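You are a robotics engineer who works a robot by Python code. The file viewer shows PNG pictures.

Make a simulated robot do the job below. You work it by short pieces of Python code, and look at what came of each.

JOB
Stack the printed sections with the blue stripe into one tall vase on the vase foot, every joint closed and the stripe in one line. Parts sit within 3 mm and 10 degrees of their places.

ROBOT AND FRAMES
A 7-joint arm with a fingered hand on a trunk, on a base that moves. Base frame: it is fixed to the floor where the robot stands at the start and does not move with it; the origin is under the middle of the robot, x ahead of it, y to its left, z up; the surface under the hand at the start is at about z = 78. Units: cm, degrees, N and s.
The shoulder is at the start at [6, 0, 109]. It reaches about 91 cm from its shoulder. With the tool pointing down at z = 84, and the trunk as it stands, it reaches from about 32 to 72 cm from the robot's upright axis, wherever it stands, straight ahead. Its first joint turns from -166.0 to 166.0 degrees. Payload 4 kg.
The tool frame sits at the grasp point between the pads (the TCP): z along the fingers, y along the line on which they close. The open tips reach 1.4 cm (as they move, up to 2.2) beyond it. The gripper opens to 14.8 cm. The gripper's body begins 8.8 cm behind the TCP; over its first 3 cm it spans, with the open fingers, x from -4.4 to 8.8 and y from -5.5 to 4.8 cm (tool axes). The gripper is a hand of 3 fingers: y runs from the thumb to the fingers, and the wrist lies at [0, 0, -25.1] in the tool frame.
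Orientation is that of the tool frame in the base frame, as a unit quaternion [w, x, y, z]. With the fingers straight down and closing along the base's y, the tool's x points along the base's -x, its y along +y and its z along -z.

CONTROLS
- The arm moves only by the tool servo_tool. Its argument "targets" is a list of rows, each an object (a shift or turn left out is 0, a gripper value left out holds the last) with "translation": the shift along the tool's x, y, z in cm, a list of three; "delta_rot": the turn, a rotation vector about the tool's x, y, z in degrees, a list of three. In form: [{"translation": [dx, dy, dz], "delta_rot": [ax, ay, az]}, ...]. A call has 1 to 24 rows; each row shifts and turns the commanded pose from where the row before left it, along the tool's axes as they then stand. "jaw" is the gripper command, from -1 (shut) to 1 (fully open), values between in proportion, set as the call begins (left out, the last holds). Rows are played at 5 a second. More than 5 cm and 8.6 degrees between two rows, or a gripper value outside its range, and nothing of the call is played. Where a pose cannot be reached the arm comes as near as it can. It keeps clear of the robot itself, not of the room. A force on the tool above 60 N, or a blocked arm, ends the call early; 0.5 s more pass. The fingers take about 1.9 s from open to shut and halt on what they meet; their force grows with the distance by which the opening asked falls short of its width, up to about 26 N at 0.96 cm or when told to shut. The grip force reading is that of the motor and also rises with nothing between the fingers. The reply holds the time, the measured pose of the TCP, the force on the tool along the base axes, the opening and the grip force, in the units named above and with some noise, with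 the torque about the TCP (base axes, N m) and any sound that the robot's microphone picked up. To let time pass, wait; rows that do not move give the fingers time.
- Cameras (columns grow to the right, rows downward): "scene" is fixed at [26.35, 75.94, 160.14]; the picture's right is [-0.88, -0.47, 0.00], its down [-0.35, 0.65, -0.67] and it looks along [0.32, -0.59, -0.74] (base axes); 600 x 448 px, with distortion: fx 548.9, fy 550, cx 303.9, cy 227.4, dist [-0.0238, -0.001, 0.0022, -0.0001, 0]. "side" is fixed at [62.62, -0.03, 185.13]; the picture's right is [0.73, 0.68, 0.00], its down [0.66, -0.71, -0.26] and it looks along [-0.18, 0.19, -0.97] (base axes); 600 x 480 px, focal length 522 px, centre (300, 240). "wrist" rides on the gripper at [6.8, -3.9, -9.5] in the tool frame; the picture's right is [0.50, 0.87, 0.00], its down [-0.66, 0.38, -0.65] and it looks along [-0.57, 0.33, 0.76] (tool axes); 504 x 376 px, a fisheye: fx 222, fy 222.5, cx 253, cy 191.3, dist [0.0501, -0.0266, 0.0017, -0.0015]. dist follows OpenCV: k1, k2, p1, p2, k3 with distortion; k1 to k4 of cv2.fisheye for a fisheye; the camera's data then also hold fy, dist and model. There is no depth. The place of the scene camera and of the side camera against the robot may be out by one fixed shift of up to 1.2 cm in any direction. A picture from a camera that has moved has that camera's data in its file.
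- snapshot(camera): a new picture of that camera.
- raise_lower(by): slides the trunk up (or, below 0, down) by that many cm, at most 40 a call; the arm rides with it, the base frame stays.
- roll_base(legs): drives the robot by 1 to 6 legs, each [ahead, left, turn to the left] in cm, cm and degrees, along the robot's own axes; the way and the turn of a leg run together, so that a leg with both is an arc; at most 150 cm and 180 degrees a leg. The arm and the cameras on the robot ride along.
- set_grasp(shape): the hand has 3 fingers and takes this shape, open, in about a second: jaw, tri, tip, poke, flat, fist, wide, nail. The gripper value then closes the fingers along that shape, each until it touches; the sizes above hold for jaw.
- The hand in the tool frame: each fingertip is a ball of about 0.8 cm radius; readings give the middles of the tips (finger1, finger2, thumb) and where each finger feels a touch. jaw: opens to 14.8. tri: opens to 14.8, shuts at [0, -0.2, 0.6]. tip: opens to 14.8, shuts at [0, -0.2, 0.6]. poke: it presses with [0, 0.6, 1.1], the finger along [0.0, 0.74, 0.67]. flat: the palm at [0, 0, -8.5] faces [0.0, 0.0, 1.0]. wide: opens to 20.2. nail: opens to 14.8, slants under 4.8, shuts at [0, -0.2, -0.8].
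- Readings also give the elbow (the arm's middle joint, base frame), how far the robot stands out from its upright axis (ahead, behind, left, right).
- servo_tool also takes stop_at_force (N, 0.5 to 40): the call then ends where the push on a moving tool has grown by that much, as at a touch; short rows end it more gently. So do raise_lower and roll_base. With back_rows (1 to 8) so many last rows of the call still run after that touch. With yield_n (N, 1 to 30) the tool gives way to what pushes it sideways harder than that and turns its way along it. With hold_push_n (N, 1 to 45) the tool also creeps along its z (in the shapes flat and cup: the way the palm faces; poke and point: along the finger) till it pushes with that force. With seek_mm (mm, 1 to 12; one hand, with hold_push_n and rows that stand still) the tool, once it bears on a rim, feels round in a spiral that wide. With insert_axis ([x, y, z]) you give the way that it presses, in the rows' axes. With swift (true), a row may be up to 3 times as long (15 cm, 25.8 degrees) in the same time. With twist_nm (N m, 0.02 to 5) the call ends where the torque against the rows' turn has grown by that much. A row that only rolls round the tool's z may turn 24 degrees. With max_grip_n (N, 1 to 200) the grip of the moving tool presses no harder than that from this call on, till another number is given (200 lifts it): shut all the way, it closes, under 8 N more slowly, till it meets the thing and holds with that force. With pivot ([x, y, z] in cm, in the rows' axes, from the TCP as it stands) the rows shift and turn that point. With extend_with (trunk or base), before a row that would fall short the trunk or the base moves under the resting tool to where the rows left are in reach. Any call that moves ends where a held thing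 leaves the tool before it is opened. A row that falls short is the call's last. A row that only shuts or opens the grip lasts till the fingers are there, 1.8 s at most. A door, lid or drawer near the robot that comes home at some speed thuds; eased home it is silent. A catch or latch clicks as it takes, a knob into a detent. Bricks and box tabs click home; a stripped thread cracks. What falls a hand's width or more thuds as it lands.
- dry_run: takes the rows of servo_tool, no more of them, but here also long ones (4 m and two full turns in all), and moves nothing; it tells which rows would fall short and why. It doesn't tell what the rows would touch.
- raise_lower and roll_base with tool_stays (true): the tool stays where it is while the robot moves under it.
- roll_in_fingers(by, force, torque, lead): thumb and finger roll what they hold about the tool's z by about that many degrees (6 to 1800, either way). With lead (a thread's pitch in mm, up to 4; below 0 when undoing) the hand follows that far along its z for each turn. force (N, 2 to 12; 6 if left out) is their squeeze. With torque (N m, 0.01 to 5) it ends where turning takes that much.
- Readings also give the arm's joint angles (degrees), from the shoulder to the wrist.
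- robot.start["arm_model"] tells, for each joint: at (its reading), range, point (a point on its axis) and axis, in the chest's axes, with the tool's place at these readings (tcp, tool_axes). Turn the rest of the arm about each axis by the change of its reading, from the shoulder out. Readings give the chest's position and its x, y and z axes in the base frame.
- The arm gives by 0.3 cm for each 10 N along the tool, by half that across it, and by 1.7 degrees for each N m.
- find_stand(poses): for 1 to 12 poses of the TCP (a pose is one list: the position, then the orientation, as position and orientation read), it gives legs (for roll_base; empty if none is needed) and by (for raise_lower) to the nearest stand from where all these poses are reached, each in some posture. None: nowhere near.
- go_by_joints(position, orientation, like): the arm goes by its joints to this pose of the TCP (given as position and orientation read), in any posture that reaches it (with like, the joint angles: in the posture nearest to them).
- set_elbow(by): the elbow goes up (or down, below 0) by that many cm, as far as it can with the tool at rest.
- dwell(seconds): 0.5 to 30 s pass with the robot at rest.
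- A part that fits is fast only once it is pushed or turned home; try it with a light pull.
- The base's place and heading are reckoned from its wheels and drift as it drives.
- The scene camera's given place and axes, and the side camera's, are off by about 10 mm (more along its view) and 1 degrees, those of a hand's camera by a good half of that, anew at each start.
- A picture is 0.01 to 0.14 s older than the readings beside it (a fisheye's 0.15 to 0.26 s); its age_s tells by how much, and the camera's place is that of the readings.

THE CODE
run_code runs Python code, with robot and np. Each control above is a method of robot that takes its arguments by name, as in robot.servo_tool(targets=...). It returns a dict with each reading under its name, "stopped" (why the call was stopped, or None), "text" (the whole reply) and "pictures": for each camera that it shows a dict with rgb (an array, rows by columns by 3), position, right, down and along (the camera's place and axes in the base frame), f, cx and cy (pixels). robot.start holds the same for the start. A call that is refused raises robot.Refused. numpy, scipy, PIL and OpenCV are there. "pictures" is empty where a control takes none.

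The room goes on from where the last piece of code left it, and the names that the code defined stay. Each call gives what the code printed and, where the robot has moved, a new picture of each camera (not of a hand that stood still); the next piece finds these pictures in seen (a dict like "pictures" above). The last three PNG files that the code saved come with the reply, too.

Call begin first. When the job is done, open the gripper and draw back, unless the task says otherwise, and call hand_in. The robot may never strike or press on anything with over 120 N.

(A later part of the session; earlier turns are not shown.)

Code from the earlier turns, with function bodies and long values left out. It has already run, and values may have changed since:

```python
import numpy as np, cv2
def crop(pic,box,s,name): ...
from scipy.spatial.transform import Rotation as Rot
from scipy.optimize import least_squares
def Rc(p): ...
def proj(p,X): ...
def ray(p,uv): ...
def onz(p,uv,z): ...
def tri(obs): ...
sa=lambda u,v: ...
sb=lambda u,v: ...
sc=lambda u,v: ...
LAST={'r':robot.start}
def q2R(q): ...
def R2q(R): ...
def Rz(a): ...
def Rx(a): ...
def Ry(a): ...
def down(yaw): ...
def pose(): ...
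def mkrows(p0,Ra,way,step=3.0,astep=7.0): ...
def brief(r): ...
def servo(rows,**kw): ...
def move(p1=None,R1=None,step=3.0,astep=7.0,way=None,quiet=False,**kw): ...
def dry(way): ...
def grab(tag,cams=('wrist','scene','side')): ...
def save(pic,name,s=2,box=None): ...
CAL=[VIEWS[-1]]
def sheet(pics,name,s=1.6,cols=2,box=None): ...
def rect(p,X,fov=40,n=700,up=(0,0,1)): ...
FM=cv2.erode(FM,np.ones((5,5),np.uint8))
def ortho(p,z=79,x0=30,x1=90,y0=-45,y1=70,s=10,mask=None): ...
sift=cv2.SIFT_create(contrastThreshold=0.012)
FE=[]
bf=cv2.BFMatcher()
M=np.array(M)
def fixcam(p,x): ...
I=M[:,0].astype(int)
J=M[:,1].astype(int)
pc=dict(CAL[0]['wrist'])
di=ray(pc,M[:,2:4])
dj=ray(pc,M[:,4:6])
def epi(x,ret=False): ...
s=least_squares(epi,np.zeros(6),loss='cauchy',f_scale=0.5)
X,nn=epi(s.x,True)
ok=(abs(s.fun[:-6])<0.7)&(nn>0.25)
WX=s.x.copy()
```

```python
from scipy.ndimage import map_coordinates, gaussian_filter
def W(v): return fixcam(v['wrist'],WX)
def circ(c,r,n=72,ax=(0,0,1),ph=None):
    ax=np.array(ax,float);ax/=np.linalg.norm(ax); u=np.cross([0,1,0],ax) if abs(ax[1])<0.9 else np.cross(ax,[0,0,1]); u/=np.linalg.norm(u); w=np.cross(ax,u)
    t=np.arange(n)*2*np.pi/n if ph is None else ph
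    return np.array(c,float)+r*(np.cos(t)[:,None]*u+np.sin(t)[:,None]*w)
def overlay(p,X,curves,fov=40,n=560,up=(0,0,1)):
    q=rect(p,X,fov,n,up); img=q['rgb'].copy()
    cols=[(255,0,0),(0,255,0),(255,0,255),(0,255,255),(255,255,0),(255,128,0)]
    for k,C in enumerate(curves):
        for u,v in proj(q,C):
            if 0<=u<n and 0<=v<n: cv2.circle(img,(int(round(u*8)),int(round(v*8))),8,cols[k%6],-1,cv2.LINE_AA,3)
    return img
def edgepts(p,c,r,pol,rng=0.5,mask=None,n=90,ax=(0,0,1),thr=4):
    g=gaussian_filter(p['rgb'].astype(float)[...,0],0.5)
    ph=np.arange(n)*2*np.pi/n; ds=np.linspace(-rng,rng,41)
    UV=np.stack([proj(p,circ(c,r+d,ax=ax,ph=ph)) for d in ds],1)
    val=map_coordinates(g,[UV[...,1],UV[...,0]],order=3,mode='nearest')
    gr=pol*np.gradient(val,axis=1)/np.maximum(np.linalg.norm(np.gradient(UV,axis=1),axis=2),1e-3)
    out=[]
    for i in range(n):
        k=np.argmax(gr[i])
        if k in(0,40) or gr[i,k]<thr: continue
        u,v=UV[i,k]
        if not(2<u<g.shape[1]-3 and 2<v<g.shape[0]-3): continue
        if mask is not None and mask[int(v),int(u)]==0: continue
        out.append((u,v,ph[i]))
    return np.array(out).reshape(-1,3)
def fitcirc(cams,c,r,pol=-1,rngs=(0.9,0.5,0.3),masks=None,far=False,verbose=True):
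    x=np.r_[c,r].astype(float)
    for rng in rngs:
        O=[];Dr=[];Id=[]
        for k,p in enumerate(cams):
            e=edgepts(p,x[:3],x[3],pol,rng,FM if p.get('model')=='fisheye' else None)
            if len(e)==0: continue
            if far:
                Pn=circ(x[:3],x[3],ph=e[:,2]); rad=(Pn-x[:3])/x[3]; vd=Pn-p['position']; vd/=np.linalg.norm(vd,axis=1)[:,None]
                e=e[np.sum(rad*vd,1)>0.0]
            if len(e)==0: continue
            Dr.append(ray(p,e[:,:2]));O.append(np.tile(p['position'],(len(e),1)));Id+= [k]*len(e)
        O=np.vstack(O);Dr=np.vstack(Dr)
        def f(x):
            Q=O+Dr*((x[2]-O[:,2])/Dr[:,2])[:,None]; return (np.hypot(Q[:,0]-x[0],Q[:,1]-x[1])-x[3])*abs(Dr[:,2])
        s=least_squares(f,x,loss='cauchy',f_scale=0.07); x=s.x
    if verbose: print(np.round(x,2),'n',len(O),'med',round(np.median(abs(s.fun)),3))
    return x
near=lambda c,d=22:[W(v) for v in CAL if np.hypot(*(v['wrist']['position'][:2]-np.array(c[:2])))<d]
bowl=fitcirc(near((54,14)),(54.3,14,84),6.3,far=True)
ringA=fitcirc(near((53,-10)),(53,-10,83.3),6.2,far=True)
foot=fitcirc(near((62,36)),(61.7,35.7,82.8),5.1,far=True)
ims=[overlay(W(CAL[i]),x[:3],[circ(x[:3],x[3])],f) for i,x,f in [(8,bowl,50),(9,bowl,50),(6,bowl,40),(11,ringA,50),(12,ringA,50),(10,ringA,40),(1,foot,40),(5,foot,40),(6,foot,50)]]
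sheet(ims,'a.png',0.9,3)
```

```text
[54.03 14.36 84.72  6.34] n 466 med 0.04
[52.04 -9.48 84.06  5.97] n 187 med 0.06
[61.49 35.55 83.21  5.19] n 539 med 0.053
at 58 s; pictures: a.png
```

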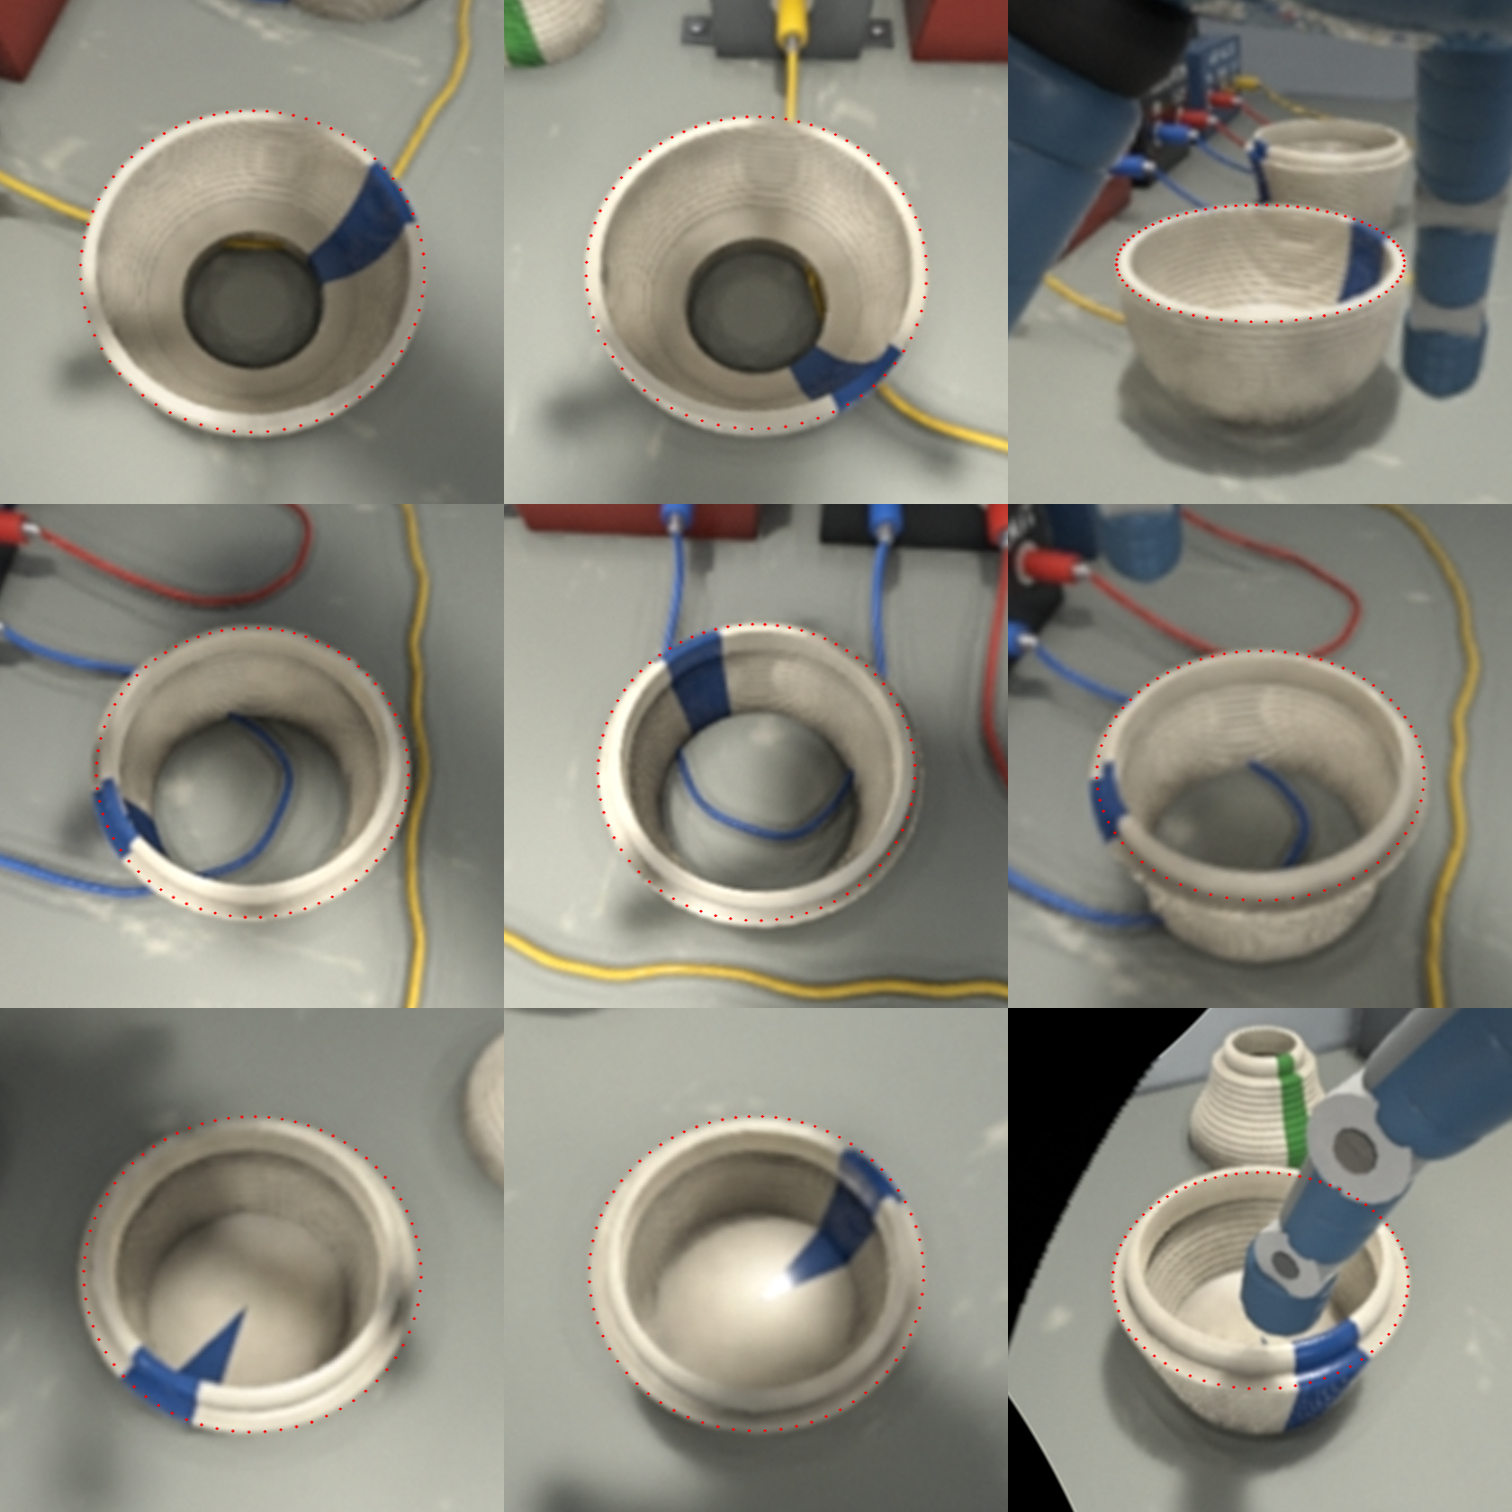

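```python
def rzmap(p,c,z0=77,z1=87,r1=7.5,s=60,side=1):
    # image sampled on the vertical plane through the axis, square to the view
    c=np.array(c[:2]); d=c-p['position'][:2]; d/=np.linalg.norm(d); e=np.array([d[1],-d[0]])
    rr=np.arange(-r1,r1,1/s); zz=np.arange(z1,z0,-1/s); RR,ZZ=np.meshgrid(rr,zz)
    X=np.stack([c[0]+RR*e[0],c[1]+RR*e[1],ZZ],-1).reshape(-1,3)
    uv=proj(p,X).astype(np.float32).reshape(*RR.shape,2); img=cv2.remap(p['rgb'],uv[...,0],uv[...,1],cv2.INTER_CUBIC)
    return img
def prof_curves(c,prof,n=120,ax=(0,0,1)):
    ax=np.array(ax,float); return [circ(np.array(c,float)+ax*z,r,n,ax) for z,r in prof]
ZT=77.9
pB=[(0,3.6),(0.9,4.5),(2.4,5.3),(3.9,5.85),(5.4,6.2),(6.8,6.34)]
pA=[(0,5.1),(1.5,5.2),(3,5.5),(5.4,6.25),(6.3,5.6)]
pF=[(0,3.6),(2,4.3),(4,4.9),(5.1,5.15),(6.0,4.5)]
ims=[overlay(W(CAL[i]),(*x[:2],81.3),prof_curves((*x[:2],ZT),pr),f,750) for i,x,pr,f in [(6,bowl,pB,30),(5,bowl,pB,28),(16,bowl,pB,36),(8,ringA,pA,26),(14,ringA,pA,28),(6,foot,pF,42)]]
sheet(ims,'a.png',0.75,3)
```

```text
at 58 s; pictures: a.png
```

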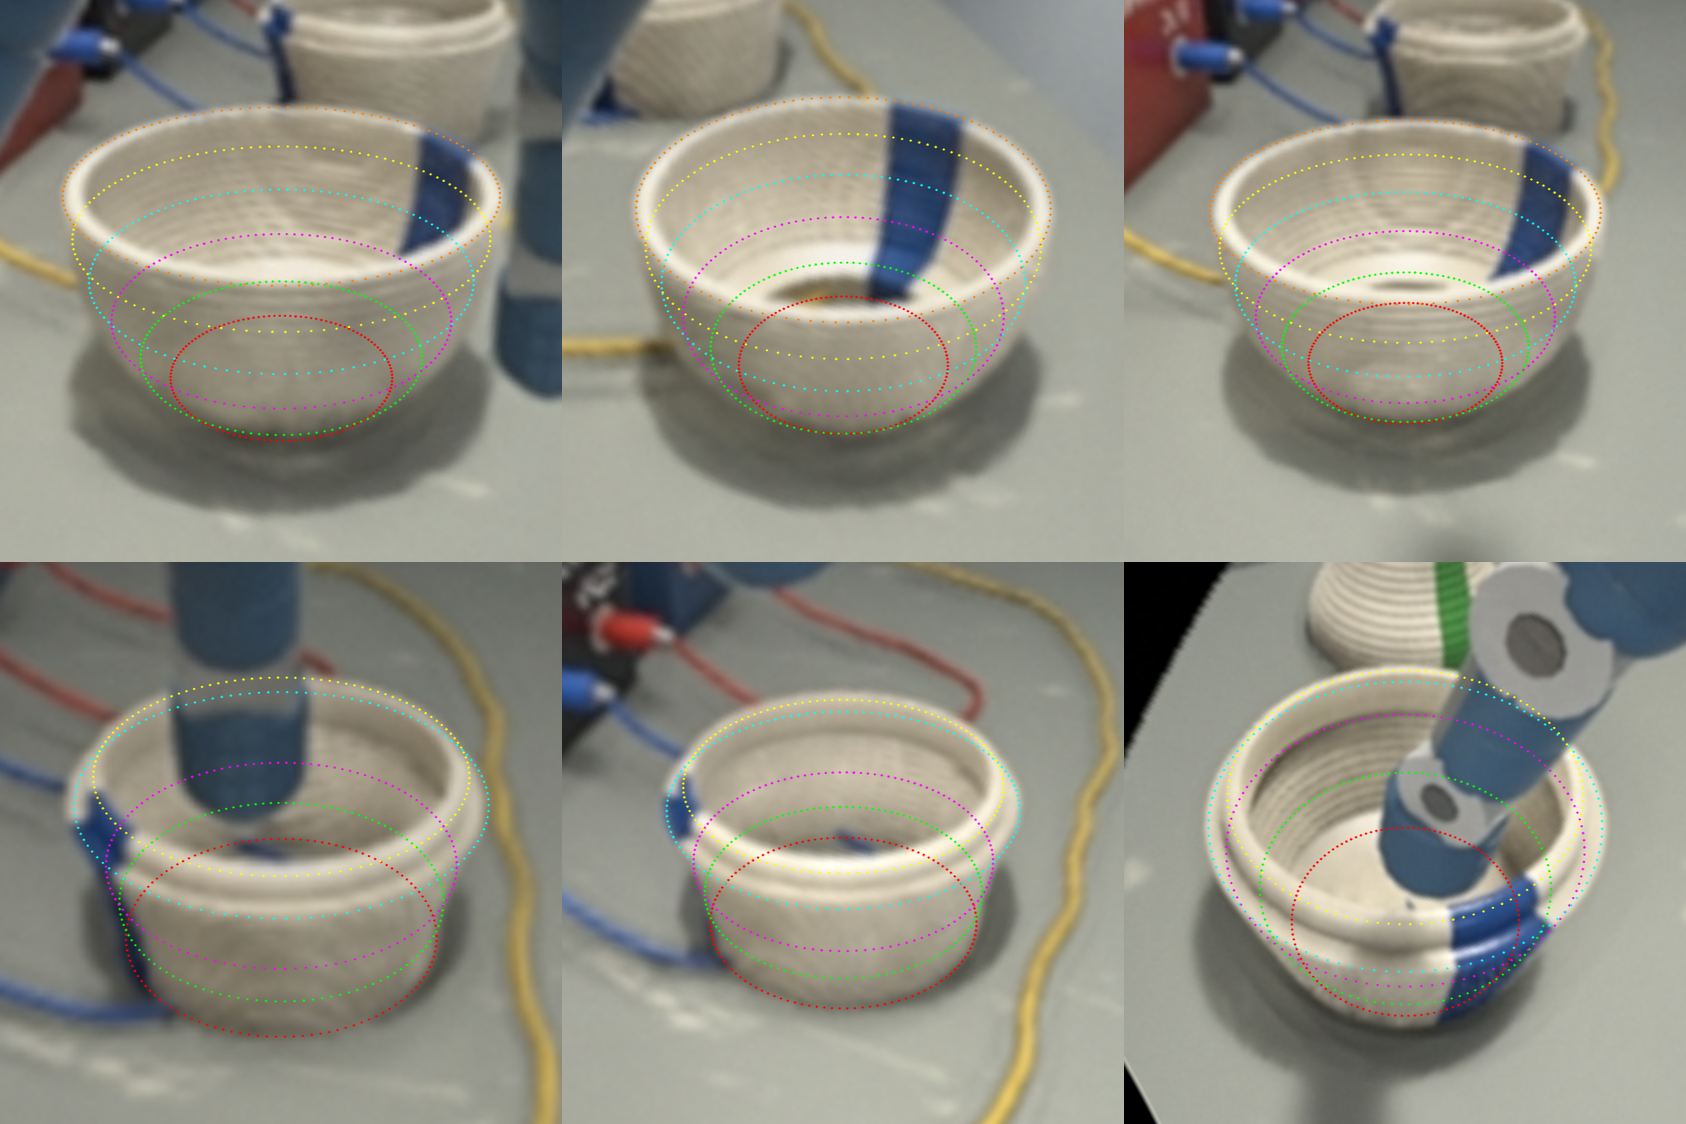

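```python
def stripe(p,c,r,ax=(0,0,1),mask=True):
    ph=np.radians(np.arange(0,360,0.5)); X=circ(c,r,ax=ax,ph=ph); uv=proj(p,X)
    im=p['rgb'].astype(float); ch=[map_coordinates(im[...,k],[uv[:,1],uv[:,0]],order=1) for k in range(3)]
    b=(ch[2]-ch[0])/(ch[2]+ch[0]+1)
    good=np.ones(len(b),bool)
    if p.get('model')=='fisheye' and mask is not None:
        m=FM if mask is True else mask
        good=map_coordinates(m,[uv[:,1],uv[:,0]],order=0)>0
    on=(b>0.12)&good
    if on.sum()<6: return None
    k=np.argmax(gaussian_filter((b*on),10,mode='wrap')); i=k;j=k
    while on[(i-1)%720] and k-i<200: i-=1
    while on[(j+1)%720] and j-k<200: j+=1
    if not(good[(i-3)%720] and good[(j+3)%720]): return None
    return round(((i+j)/4+180)%360-180,1),(j-i+1)/2
print(circ((0,0,0),1,4))
print('foot',[stripe(p,(*foot[:2],ZT+6.1),4.25) for p in near(foot)])
print('foot sh',[stripe(p,(*foot[:2],ZT+5.3),4.9) for p in near(foot)])
print('A',[stripe(p,(*ringA[:2],ZT+6.4),5.35) for p in near(ringA,30)])
print('bowl',[stripe(p,(*bowl[:2],ZT+6.8),6.05) for p in near(bowl)])
ringA2=fitcirc(near(ringA,25),(52.04,-9.48,ZT+6.3),5.05,pol=1,rngs=(0.3,0.2))
foot2=fitcirc(near(foot),(61.49,35.55,ZT+6.1),3.95,pol=1,rngs=(0.3,0.2))
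sheet([overlay(W(CAL[i]),(*ringA[:2],83),prof_curves((*ringA[:2],ZT),[(0,4.65),(5.6,6.3),(6.4,5.05)],90),44,750) for i in (11,12)],'a.png',1)
```

```text
[[ 1.0000000e+00  0.0000000e+00  0.0000000e+00]
 [ 6.1232340e-17  1.0000000e+00  0.0000000e+00]
 [-1.0000000e+00  1.2246468e-16  0.0000000e+00]
 [-1.8369702e-16 -1.0000000e+00  0.0000000e+00]]
foot [(np.float64(175.8), np.float64(26.0)), (np.float64(173.5), np.float64(24.5)), (np.float64(173.0), np.float64(25.5)), (np.float64(173.0), np.float64(26.5)), (np.float64(176.8), np.float64(26.0)), (np.float64(174.2), np.float64(25.0)), (np.float64(-179.0), np.float64(13.5)), None, None, (np.float64(173.5), np.float64(23.5)), None, (np.float64(175.8), np.float64(26.0)), (np.float64(175.0), np.float64(26.5))]
foot sh [(np.float64(175.2), np.float64(26.0)), (np.float64(173.0), np.float64(26.5)), (np.float64(178.8), np.float64(15.0)), (np.float64(173.2), np.float64(27.0)), (np.float64(176.2), np.float64(27.0)), (np.float64(176.5), np.float64(25.5)), (np.float64(177.5), np.float64(19.5)), None, None, (np.float64(174.2), np.float64(26.0)), None, (np.float64(175.5), np.float64(26.5)), (np.float64(175.2), np.float64(27.0))]
A [None, (np.float64(30.5), np.float64(19.5)), (np.float64(27.2), np.float64(26.0)), (np.float64(27.8), np.float64(26.0)), (np.float64(38.5), np.float64(5.5))]
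bowl [None, None, None, None, (np.float64(-144.8), np.float64(26.0)), (np.float64(-144.5), np.float64(26.5)), (np.float64(-144.2), np.float64(27.0)), None, None, (np.float64(-143.8), np.float64(27.0)), (np.float64(-144.2), np.float64(27.0)), (np.float64(-143.5), np.float64(28.5)), (np.float64(-144.8), np.float64(26.0)), (np.float64(-142.5), np.float64(26.5))]
[52.05 -9.55 84.28  5.1 ] n 212 med 0.056
[61.49 35.53 84.1   4.11] n 680 med 0.044
at 58 s; pictures: a.png
```

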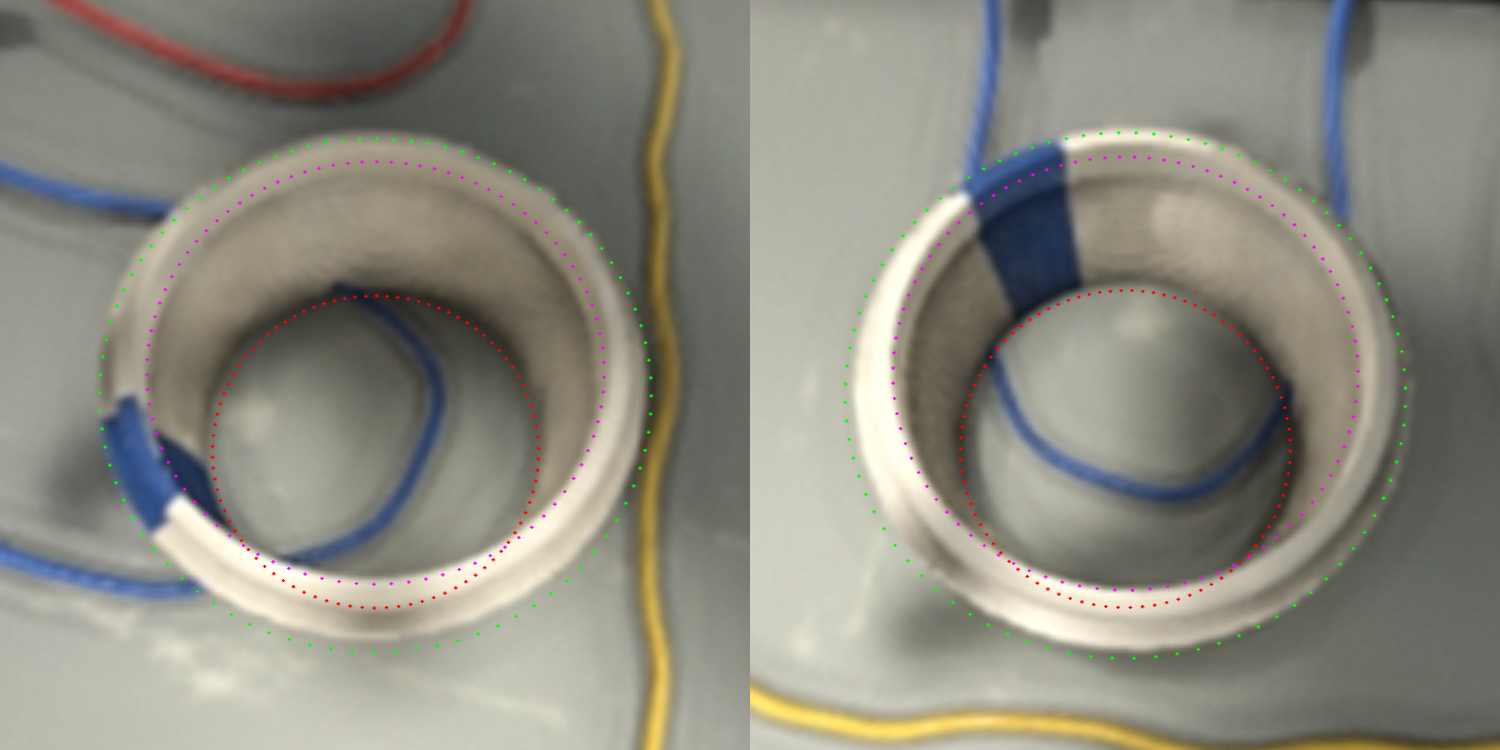

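```python
def fine(p,R,n=2,tol=0.06,**kw):
    for i in range(n):
        p0,Ra=pose()
        if np.linalg.norm(p0-p)<tol and np.degrees(Rot.from_matrix(Ra.T@R).magnitude())<0.25: break
        r=move(p,R,quiet=True,**kw)
    brief(LAST['r'])
r=move(way=[((52,10,96),down(-90)),((52.1,-9.55,92),down(-150))],astep=8)
v=grab('A1'); CAL.append(v)
r=move((52.1,-9.55,88),down(-150)); fine(np.array((52.1,-9.55,88)),down(-150))
v=grab('A2'); CAL.append(v)
print(LAST['r']['joint angles'])
ringA2=fitcirc(near(ringA,25),(52.04,-9.48,ZT+6.4),5.1,pol=1,rngs=(0.3,0.2))
print([stripe(W(c),(*ringA2[:2],ZT+6.5),5.35) for c in CAL[-2:]])
sheet([overlay(W(CAL[i]),(*ringA2[:2],83),prof_curves((*ringA2[:2],ZT),[(0,4.65),(5.8,6.25),(6.5,5.1)],90),60,750) for i in (-2,-1)],'a.png',1)
```

```text
t 62.3 pos [52.22, -9.49, 91.79] z_tool [ 0.002  0.001 -1.   ] yaw -149.6 F [0.0, -0.3, -0.1] T [0.01, 0.01, 0.02] gap 14.8 grip 0.0 stop None
t 63.6 pos [52.07, -9.59, 88.07] z_tool [ 0.002  0.001 -1.   ] yaw -150.2 F [-0.5, -0.1, -0.3] T [0.01, -0.03, -0.03] gap 14.8 grip 0.1 stop None
t 64.8 pos [52.32, -9.63, 87.95] z_tool [-0.007 -0.004 -1.   ] yaw -149.5 F [-0.6, 0.6, -0.3] T [-0.01, 0.01, 0.01] gap 14.8 grip 0.1 stop None
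[3.6, 62.3, -64.8, 88.7, 59.0, 68.4, -20.7]
[51.99 -9.52 84.38  5.08] n 347 med 0.055
[(np.float64(28.0), np.float64(25.5)), (np.float64(28.0), np.float64(26.5))]
at 65 s; pictures: scene, wrist, side, a.png
```

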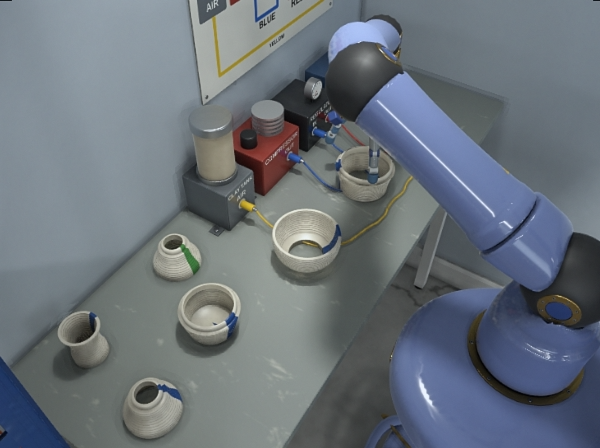

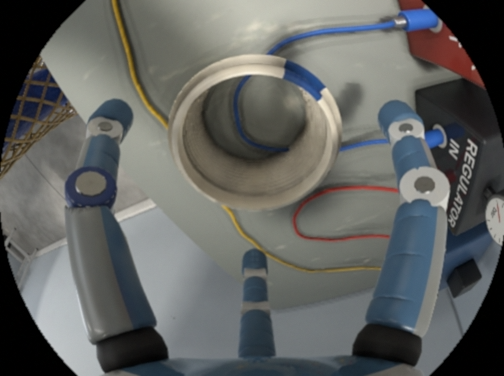

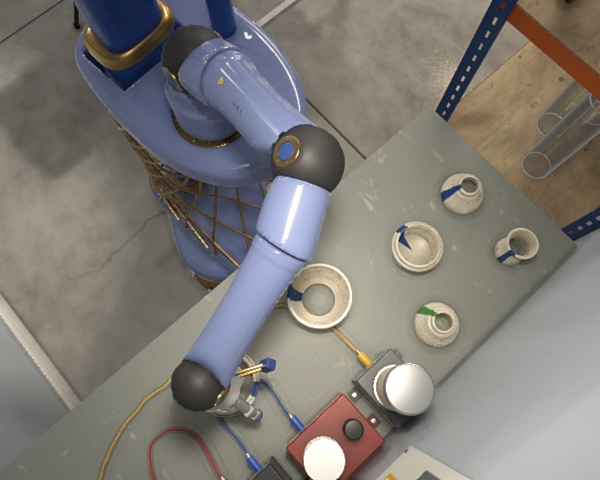

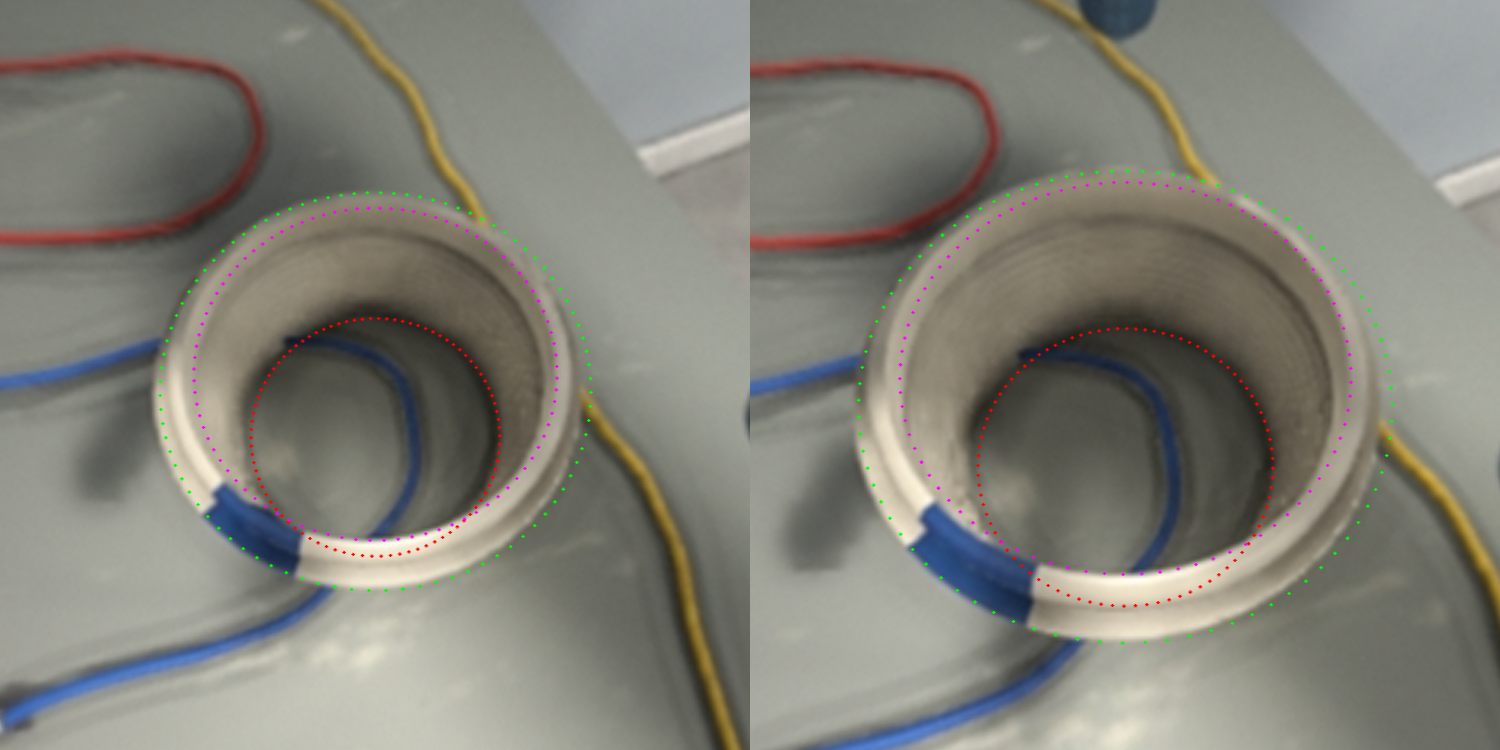

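```python
print(LAST['r']['elbow'])
r=robot.set_elbow(by=25); LAST['r']=r; print(r['joint angles'],r['elbow']); brief(r)
r=move((52.2,-9.55,83.5),down(-150),step=1.0,stop_at_force=4)
v=grab('A3'); print(v['r']['joint angles'],v['r']['mean force'])
sheet([overlay(W(v),(*ringA2[:2],83),prof_curves((52.2,-9.55,ZT),[(0,4.65),(5.8,6.2),(6.5,5.1)],90),90,750)],'a.png',1,1)
```

```text
[44.38, 20.48, 123.2]
[26.3, 44.3, -23.3, 88.8, 20.1, 51.1, 2.8] [36.72, 12.64, 130.57]
t 66.5 pos [52.16, -9.56, 88.06] z_tool [-0.007 -0.006 -1.   ] yaw -149.5 F [-0.5, 0.3, -0.3] T [0.04, -0.04, -0.02] gap 14.8 grip 0.1 stop None
t 68.8 pos [52.22, -9.48, 83.57] z_tool [ 0.002  0.001 -1.   ] yaw -150.1 F [-0.7, -0.7, -0.2] T [0.01, 0.04, 0.03] gap 14.8 grip 0.1 stop None
[27.7, 48.8, -21.5, 89.2, 22.5, 46.3, 1.5] [0.23, 0.04, 0.07]
at 69 s; pictures: scene, wrist, side, a.png
```

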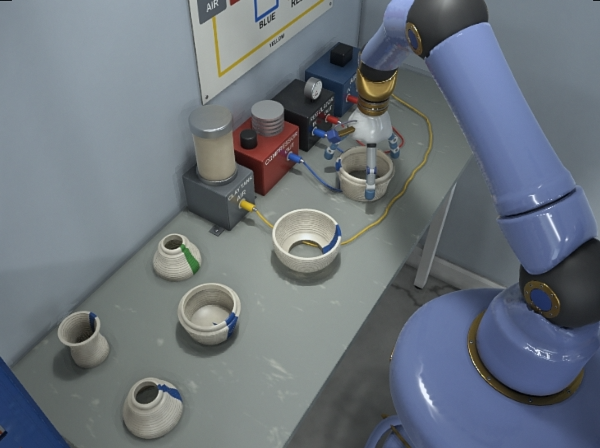

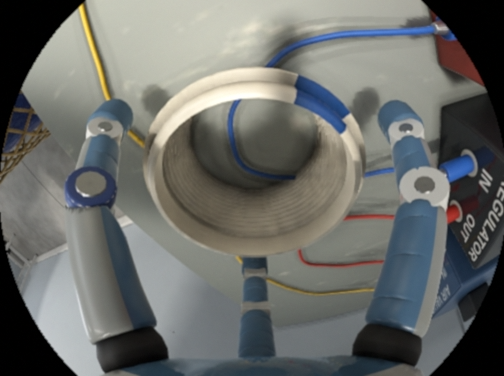

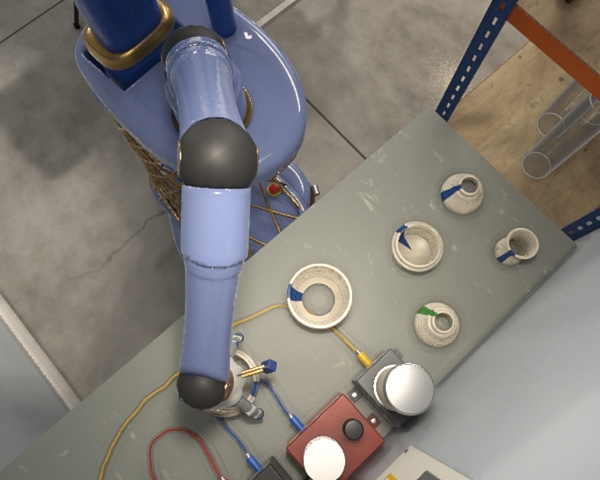

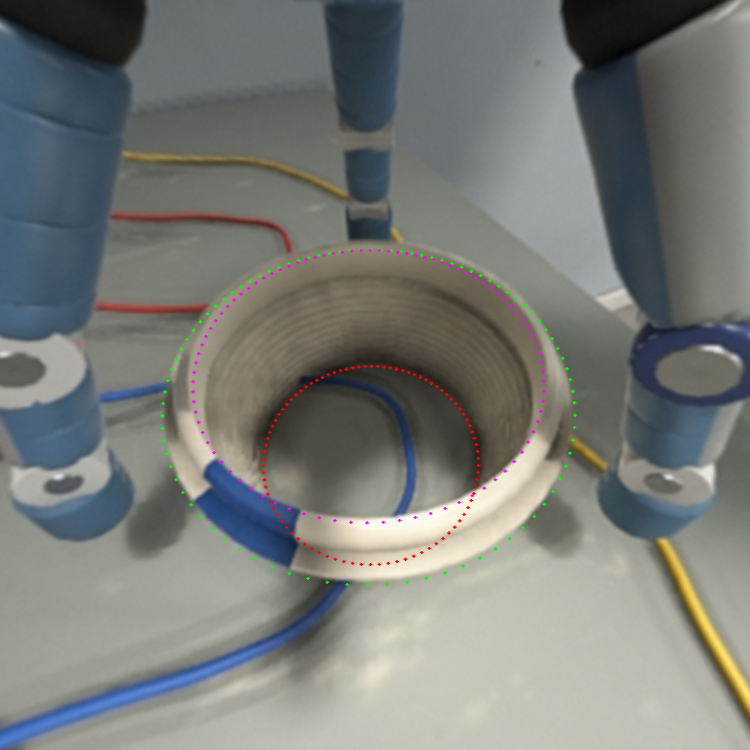

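```python
Z={'translation':[0,0,0],'delta_rot':[0,0,0]}
r=servo([Z]*8,jaw=-1,max_grip_n=10); print(r['text'])
vA0=grab('Agrip')
p,R=pose()
r=move(p+[0,0,4],down(-150),step=0.8); 
vA1=grab('Alift'); print(vA1['r']['text'])
```

```text
time_s: 72.1
position: [52.23, -9.49, 83.55]
orientation: [0.0, 0.966, 0.258, 0.001]
ft_force: [0.4, -1.2, 0.3]
mean force: [-0.08, -0.07, -0.08]
torque: [0.04, 0.0, -0.01]
finger_gap: 12.0
grip_force: 9.9
shape: jaw
fingertips: [[5.64, 3.31, 0.72], [-5.89, 3.45, 0.61], [0.02, -6.81, 0.5]]
touch: [[5.32, 2.9, 0.06], [-5.55, 3.17, -0.03], [-0.04, -6.39, 0.02]]
joint angles: [27.7, 48.8, -21.4, 89.2, 22.5, 46.3, 1.5]
elbow: [37.78, 11.59, 128.58]
joints allow a turn about the tool's z of: [190.0, -230.0]
trunk travel left (down, up): [-52.5, 6.5]
robot x, y, heading: [8.02, 25.84, -0.3]
stands out: [52.7, 34.5, 33.0, 42.8]
chest position: [7.86, 25.87, 108.96]
chest axes: [[1.0, -0.0062, -0.0001], [0.0062, 1.0, 0.0001], [0.0001, -0.0001, 1.0]]
t 74.0 pos [52.33, -9.61, 87.51] z_tool [-0.002  0.008 -1.   ] yaw -150.1 F [0.2, 0.6, -3.4] T [0.03, 0.02, -0.01] gap 11.62 grip 10.3 stop None
time_s: 74.5
position: [52.34, -9.61, 87.49]
orientation: [-0.004, 0.966, 0.258, 0.0]
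ft_force: [-0.5, -0.2, -2.5]
mean force: [-0.19, -0.18, -2.47]
torque: [0.0, -0.04, 0.03]
finger_gap: 11.63
grip_force: 9.8
shape: jaw
fingertips: [[5.25, 3.1, 0.71], [-5.51, 3.3, 0.72], [0.08, -6.81, 0.63]]
touch: [[4.88, 2.88, 0.59], [-5.21, 2.99, 0.61], [-0.11, -6.25, 0.49]]
joint angles: [27.0, 45.0, -22.8, 88.2, 20.8, 51.5, 2.7]
elbow: [36.5, 12.65, 129.99]
trunk travel left (down, up): [-52.5, 6.5]
robot x, y, heading: [8.02, 25.84, -0.3]
stands out: [52.7, 34.5, 33.0, 42.7]
chest position: [7.86, 25.87, 108.96]
chest axes: [[1.0, -0.0062, -0.0002], [0.0062, 1.0, 0.0001], [0.0002, -0.0001, 1.0]]
at 75 s; pictures: scene, wrist, side
```

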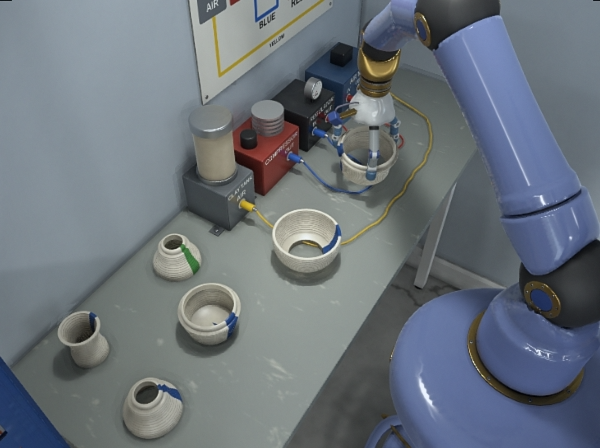

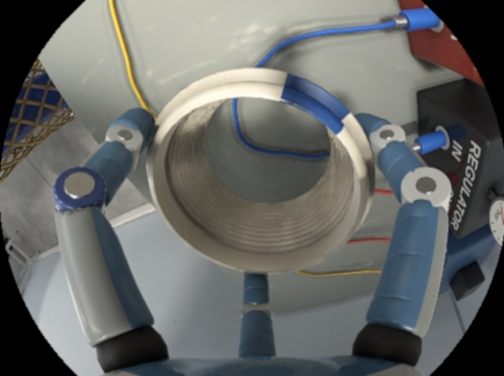

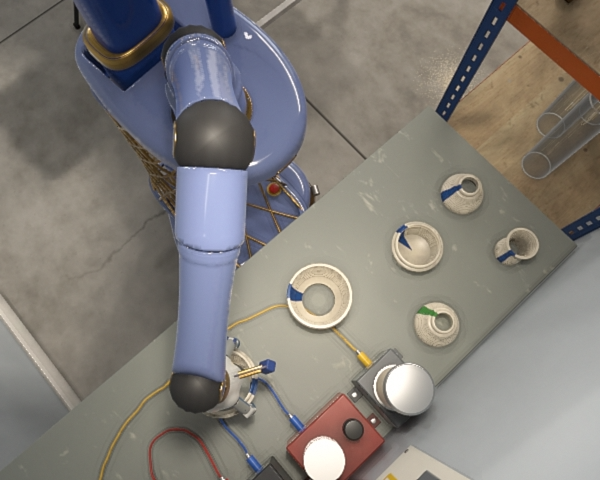

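```python
def toolcam(v):
    p=W(v); R=q2R(v['r']['orientation']); t=np.array(v['r']['position']); q=dict(p)
    q['position']=R.T@(p['position']-t)
    for k in('right','down','along'): q[k]=R.T@p[k]
    return q
sheet([vA0['wrist'],vA1['wrist']],'a.png',3,2,(110,40,400,310))
sheet([vA0['scene'],vA1['scene']],'b.png',7,2,(315,90,425,210))
```

```text
at 75 s; pictures: a.png, b.png
```

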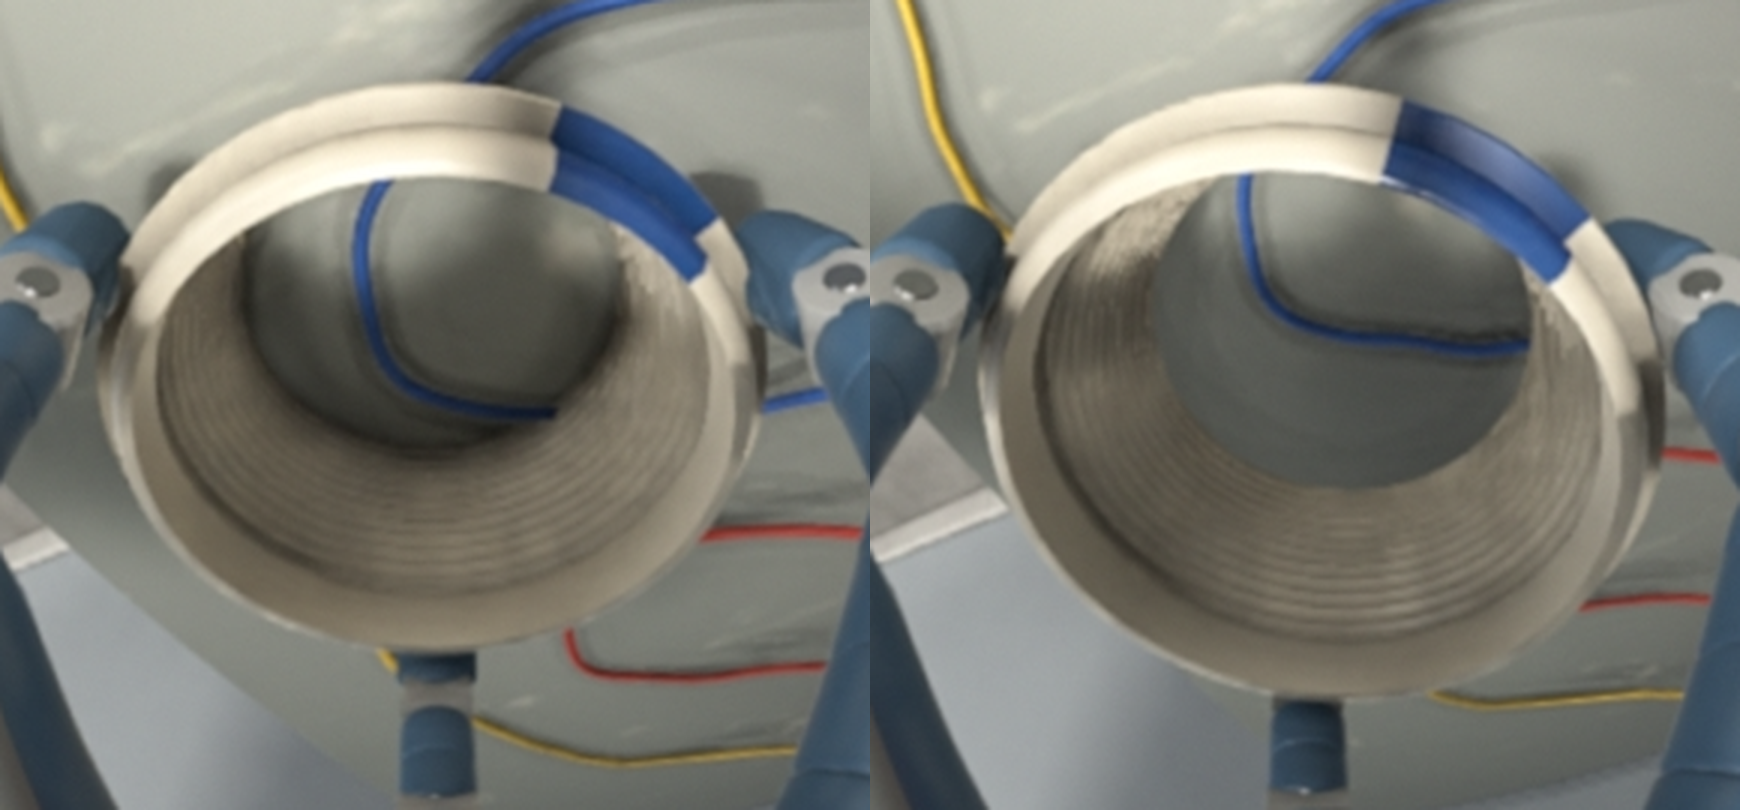

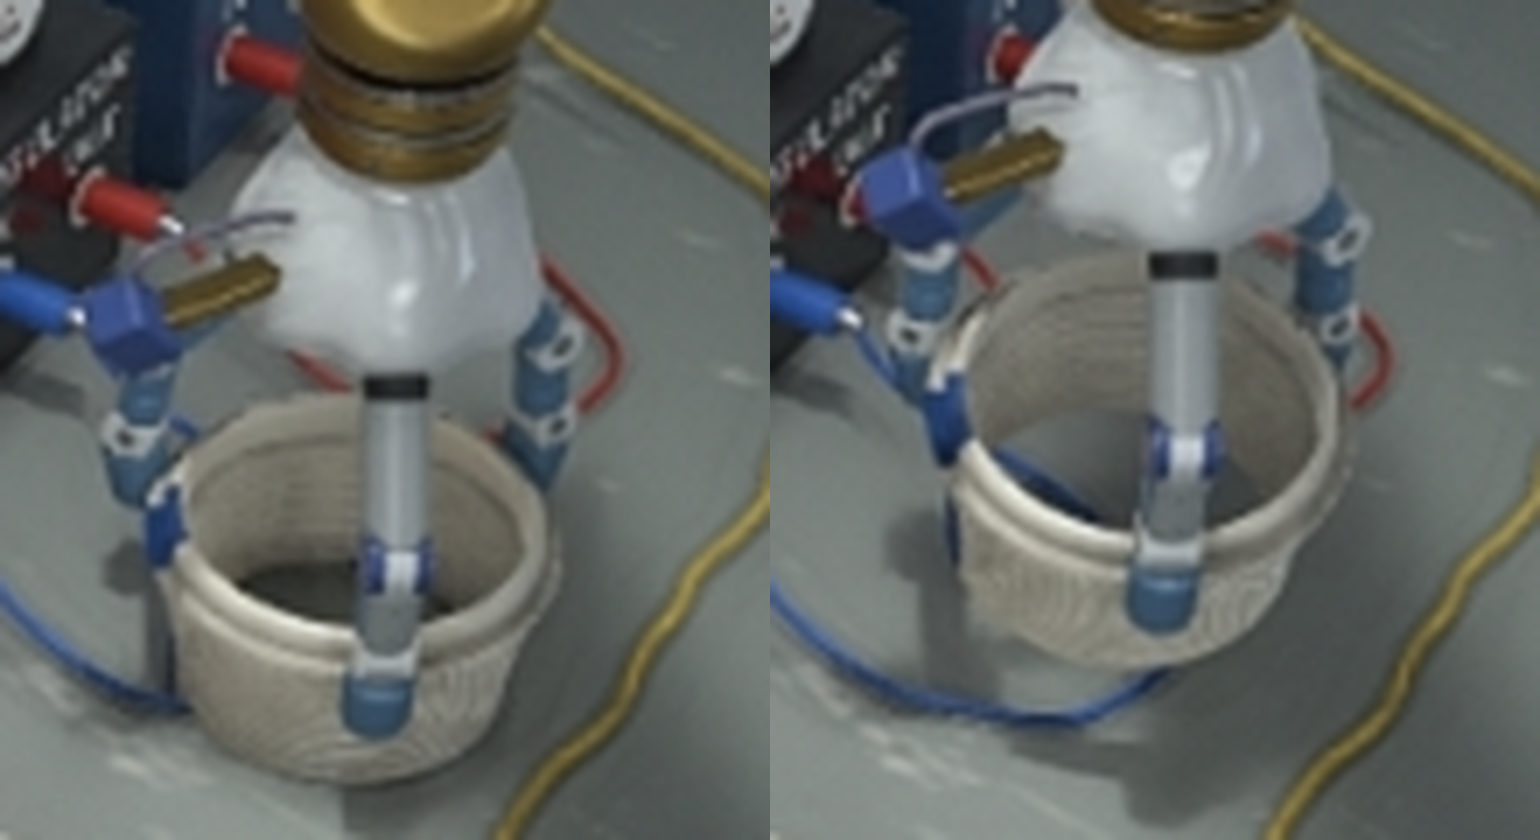

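```python
def chroma(p):
    im=gaussian_filter(p['rgb'].astype(float),(0.6,0.6,0)); return (im[...,0]-im[...,1])/(im[...,0]+im[...,1]+20)
ims=[]
for p in (vA0['wrist'],vA1['wrist'],CAL[1]['wrist'],CAL[6]['wrist']):
    c=np.clip(chroma(p)*2500+110,0,255).astype(np.uint8); ims.append(np.dstack([c]*3))
sheet(ims,'a.png',1.6)
```

```text
at 75 s; pictures: a.png
```

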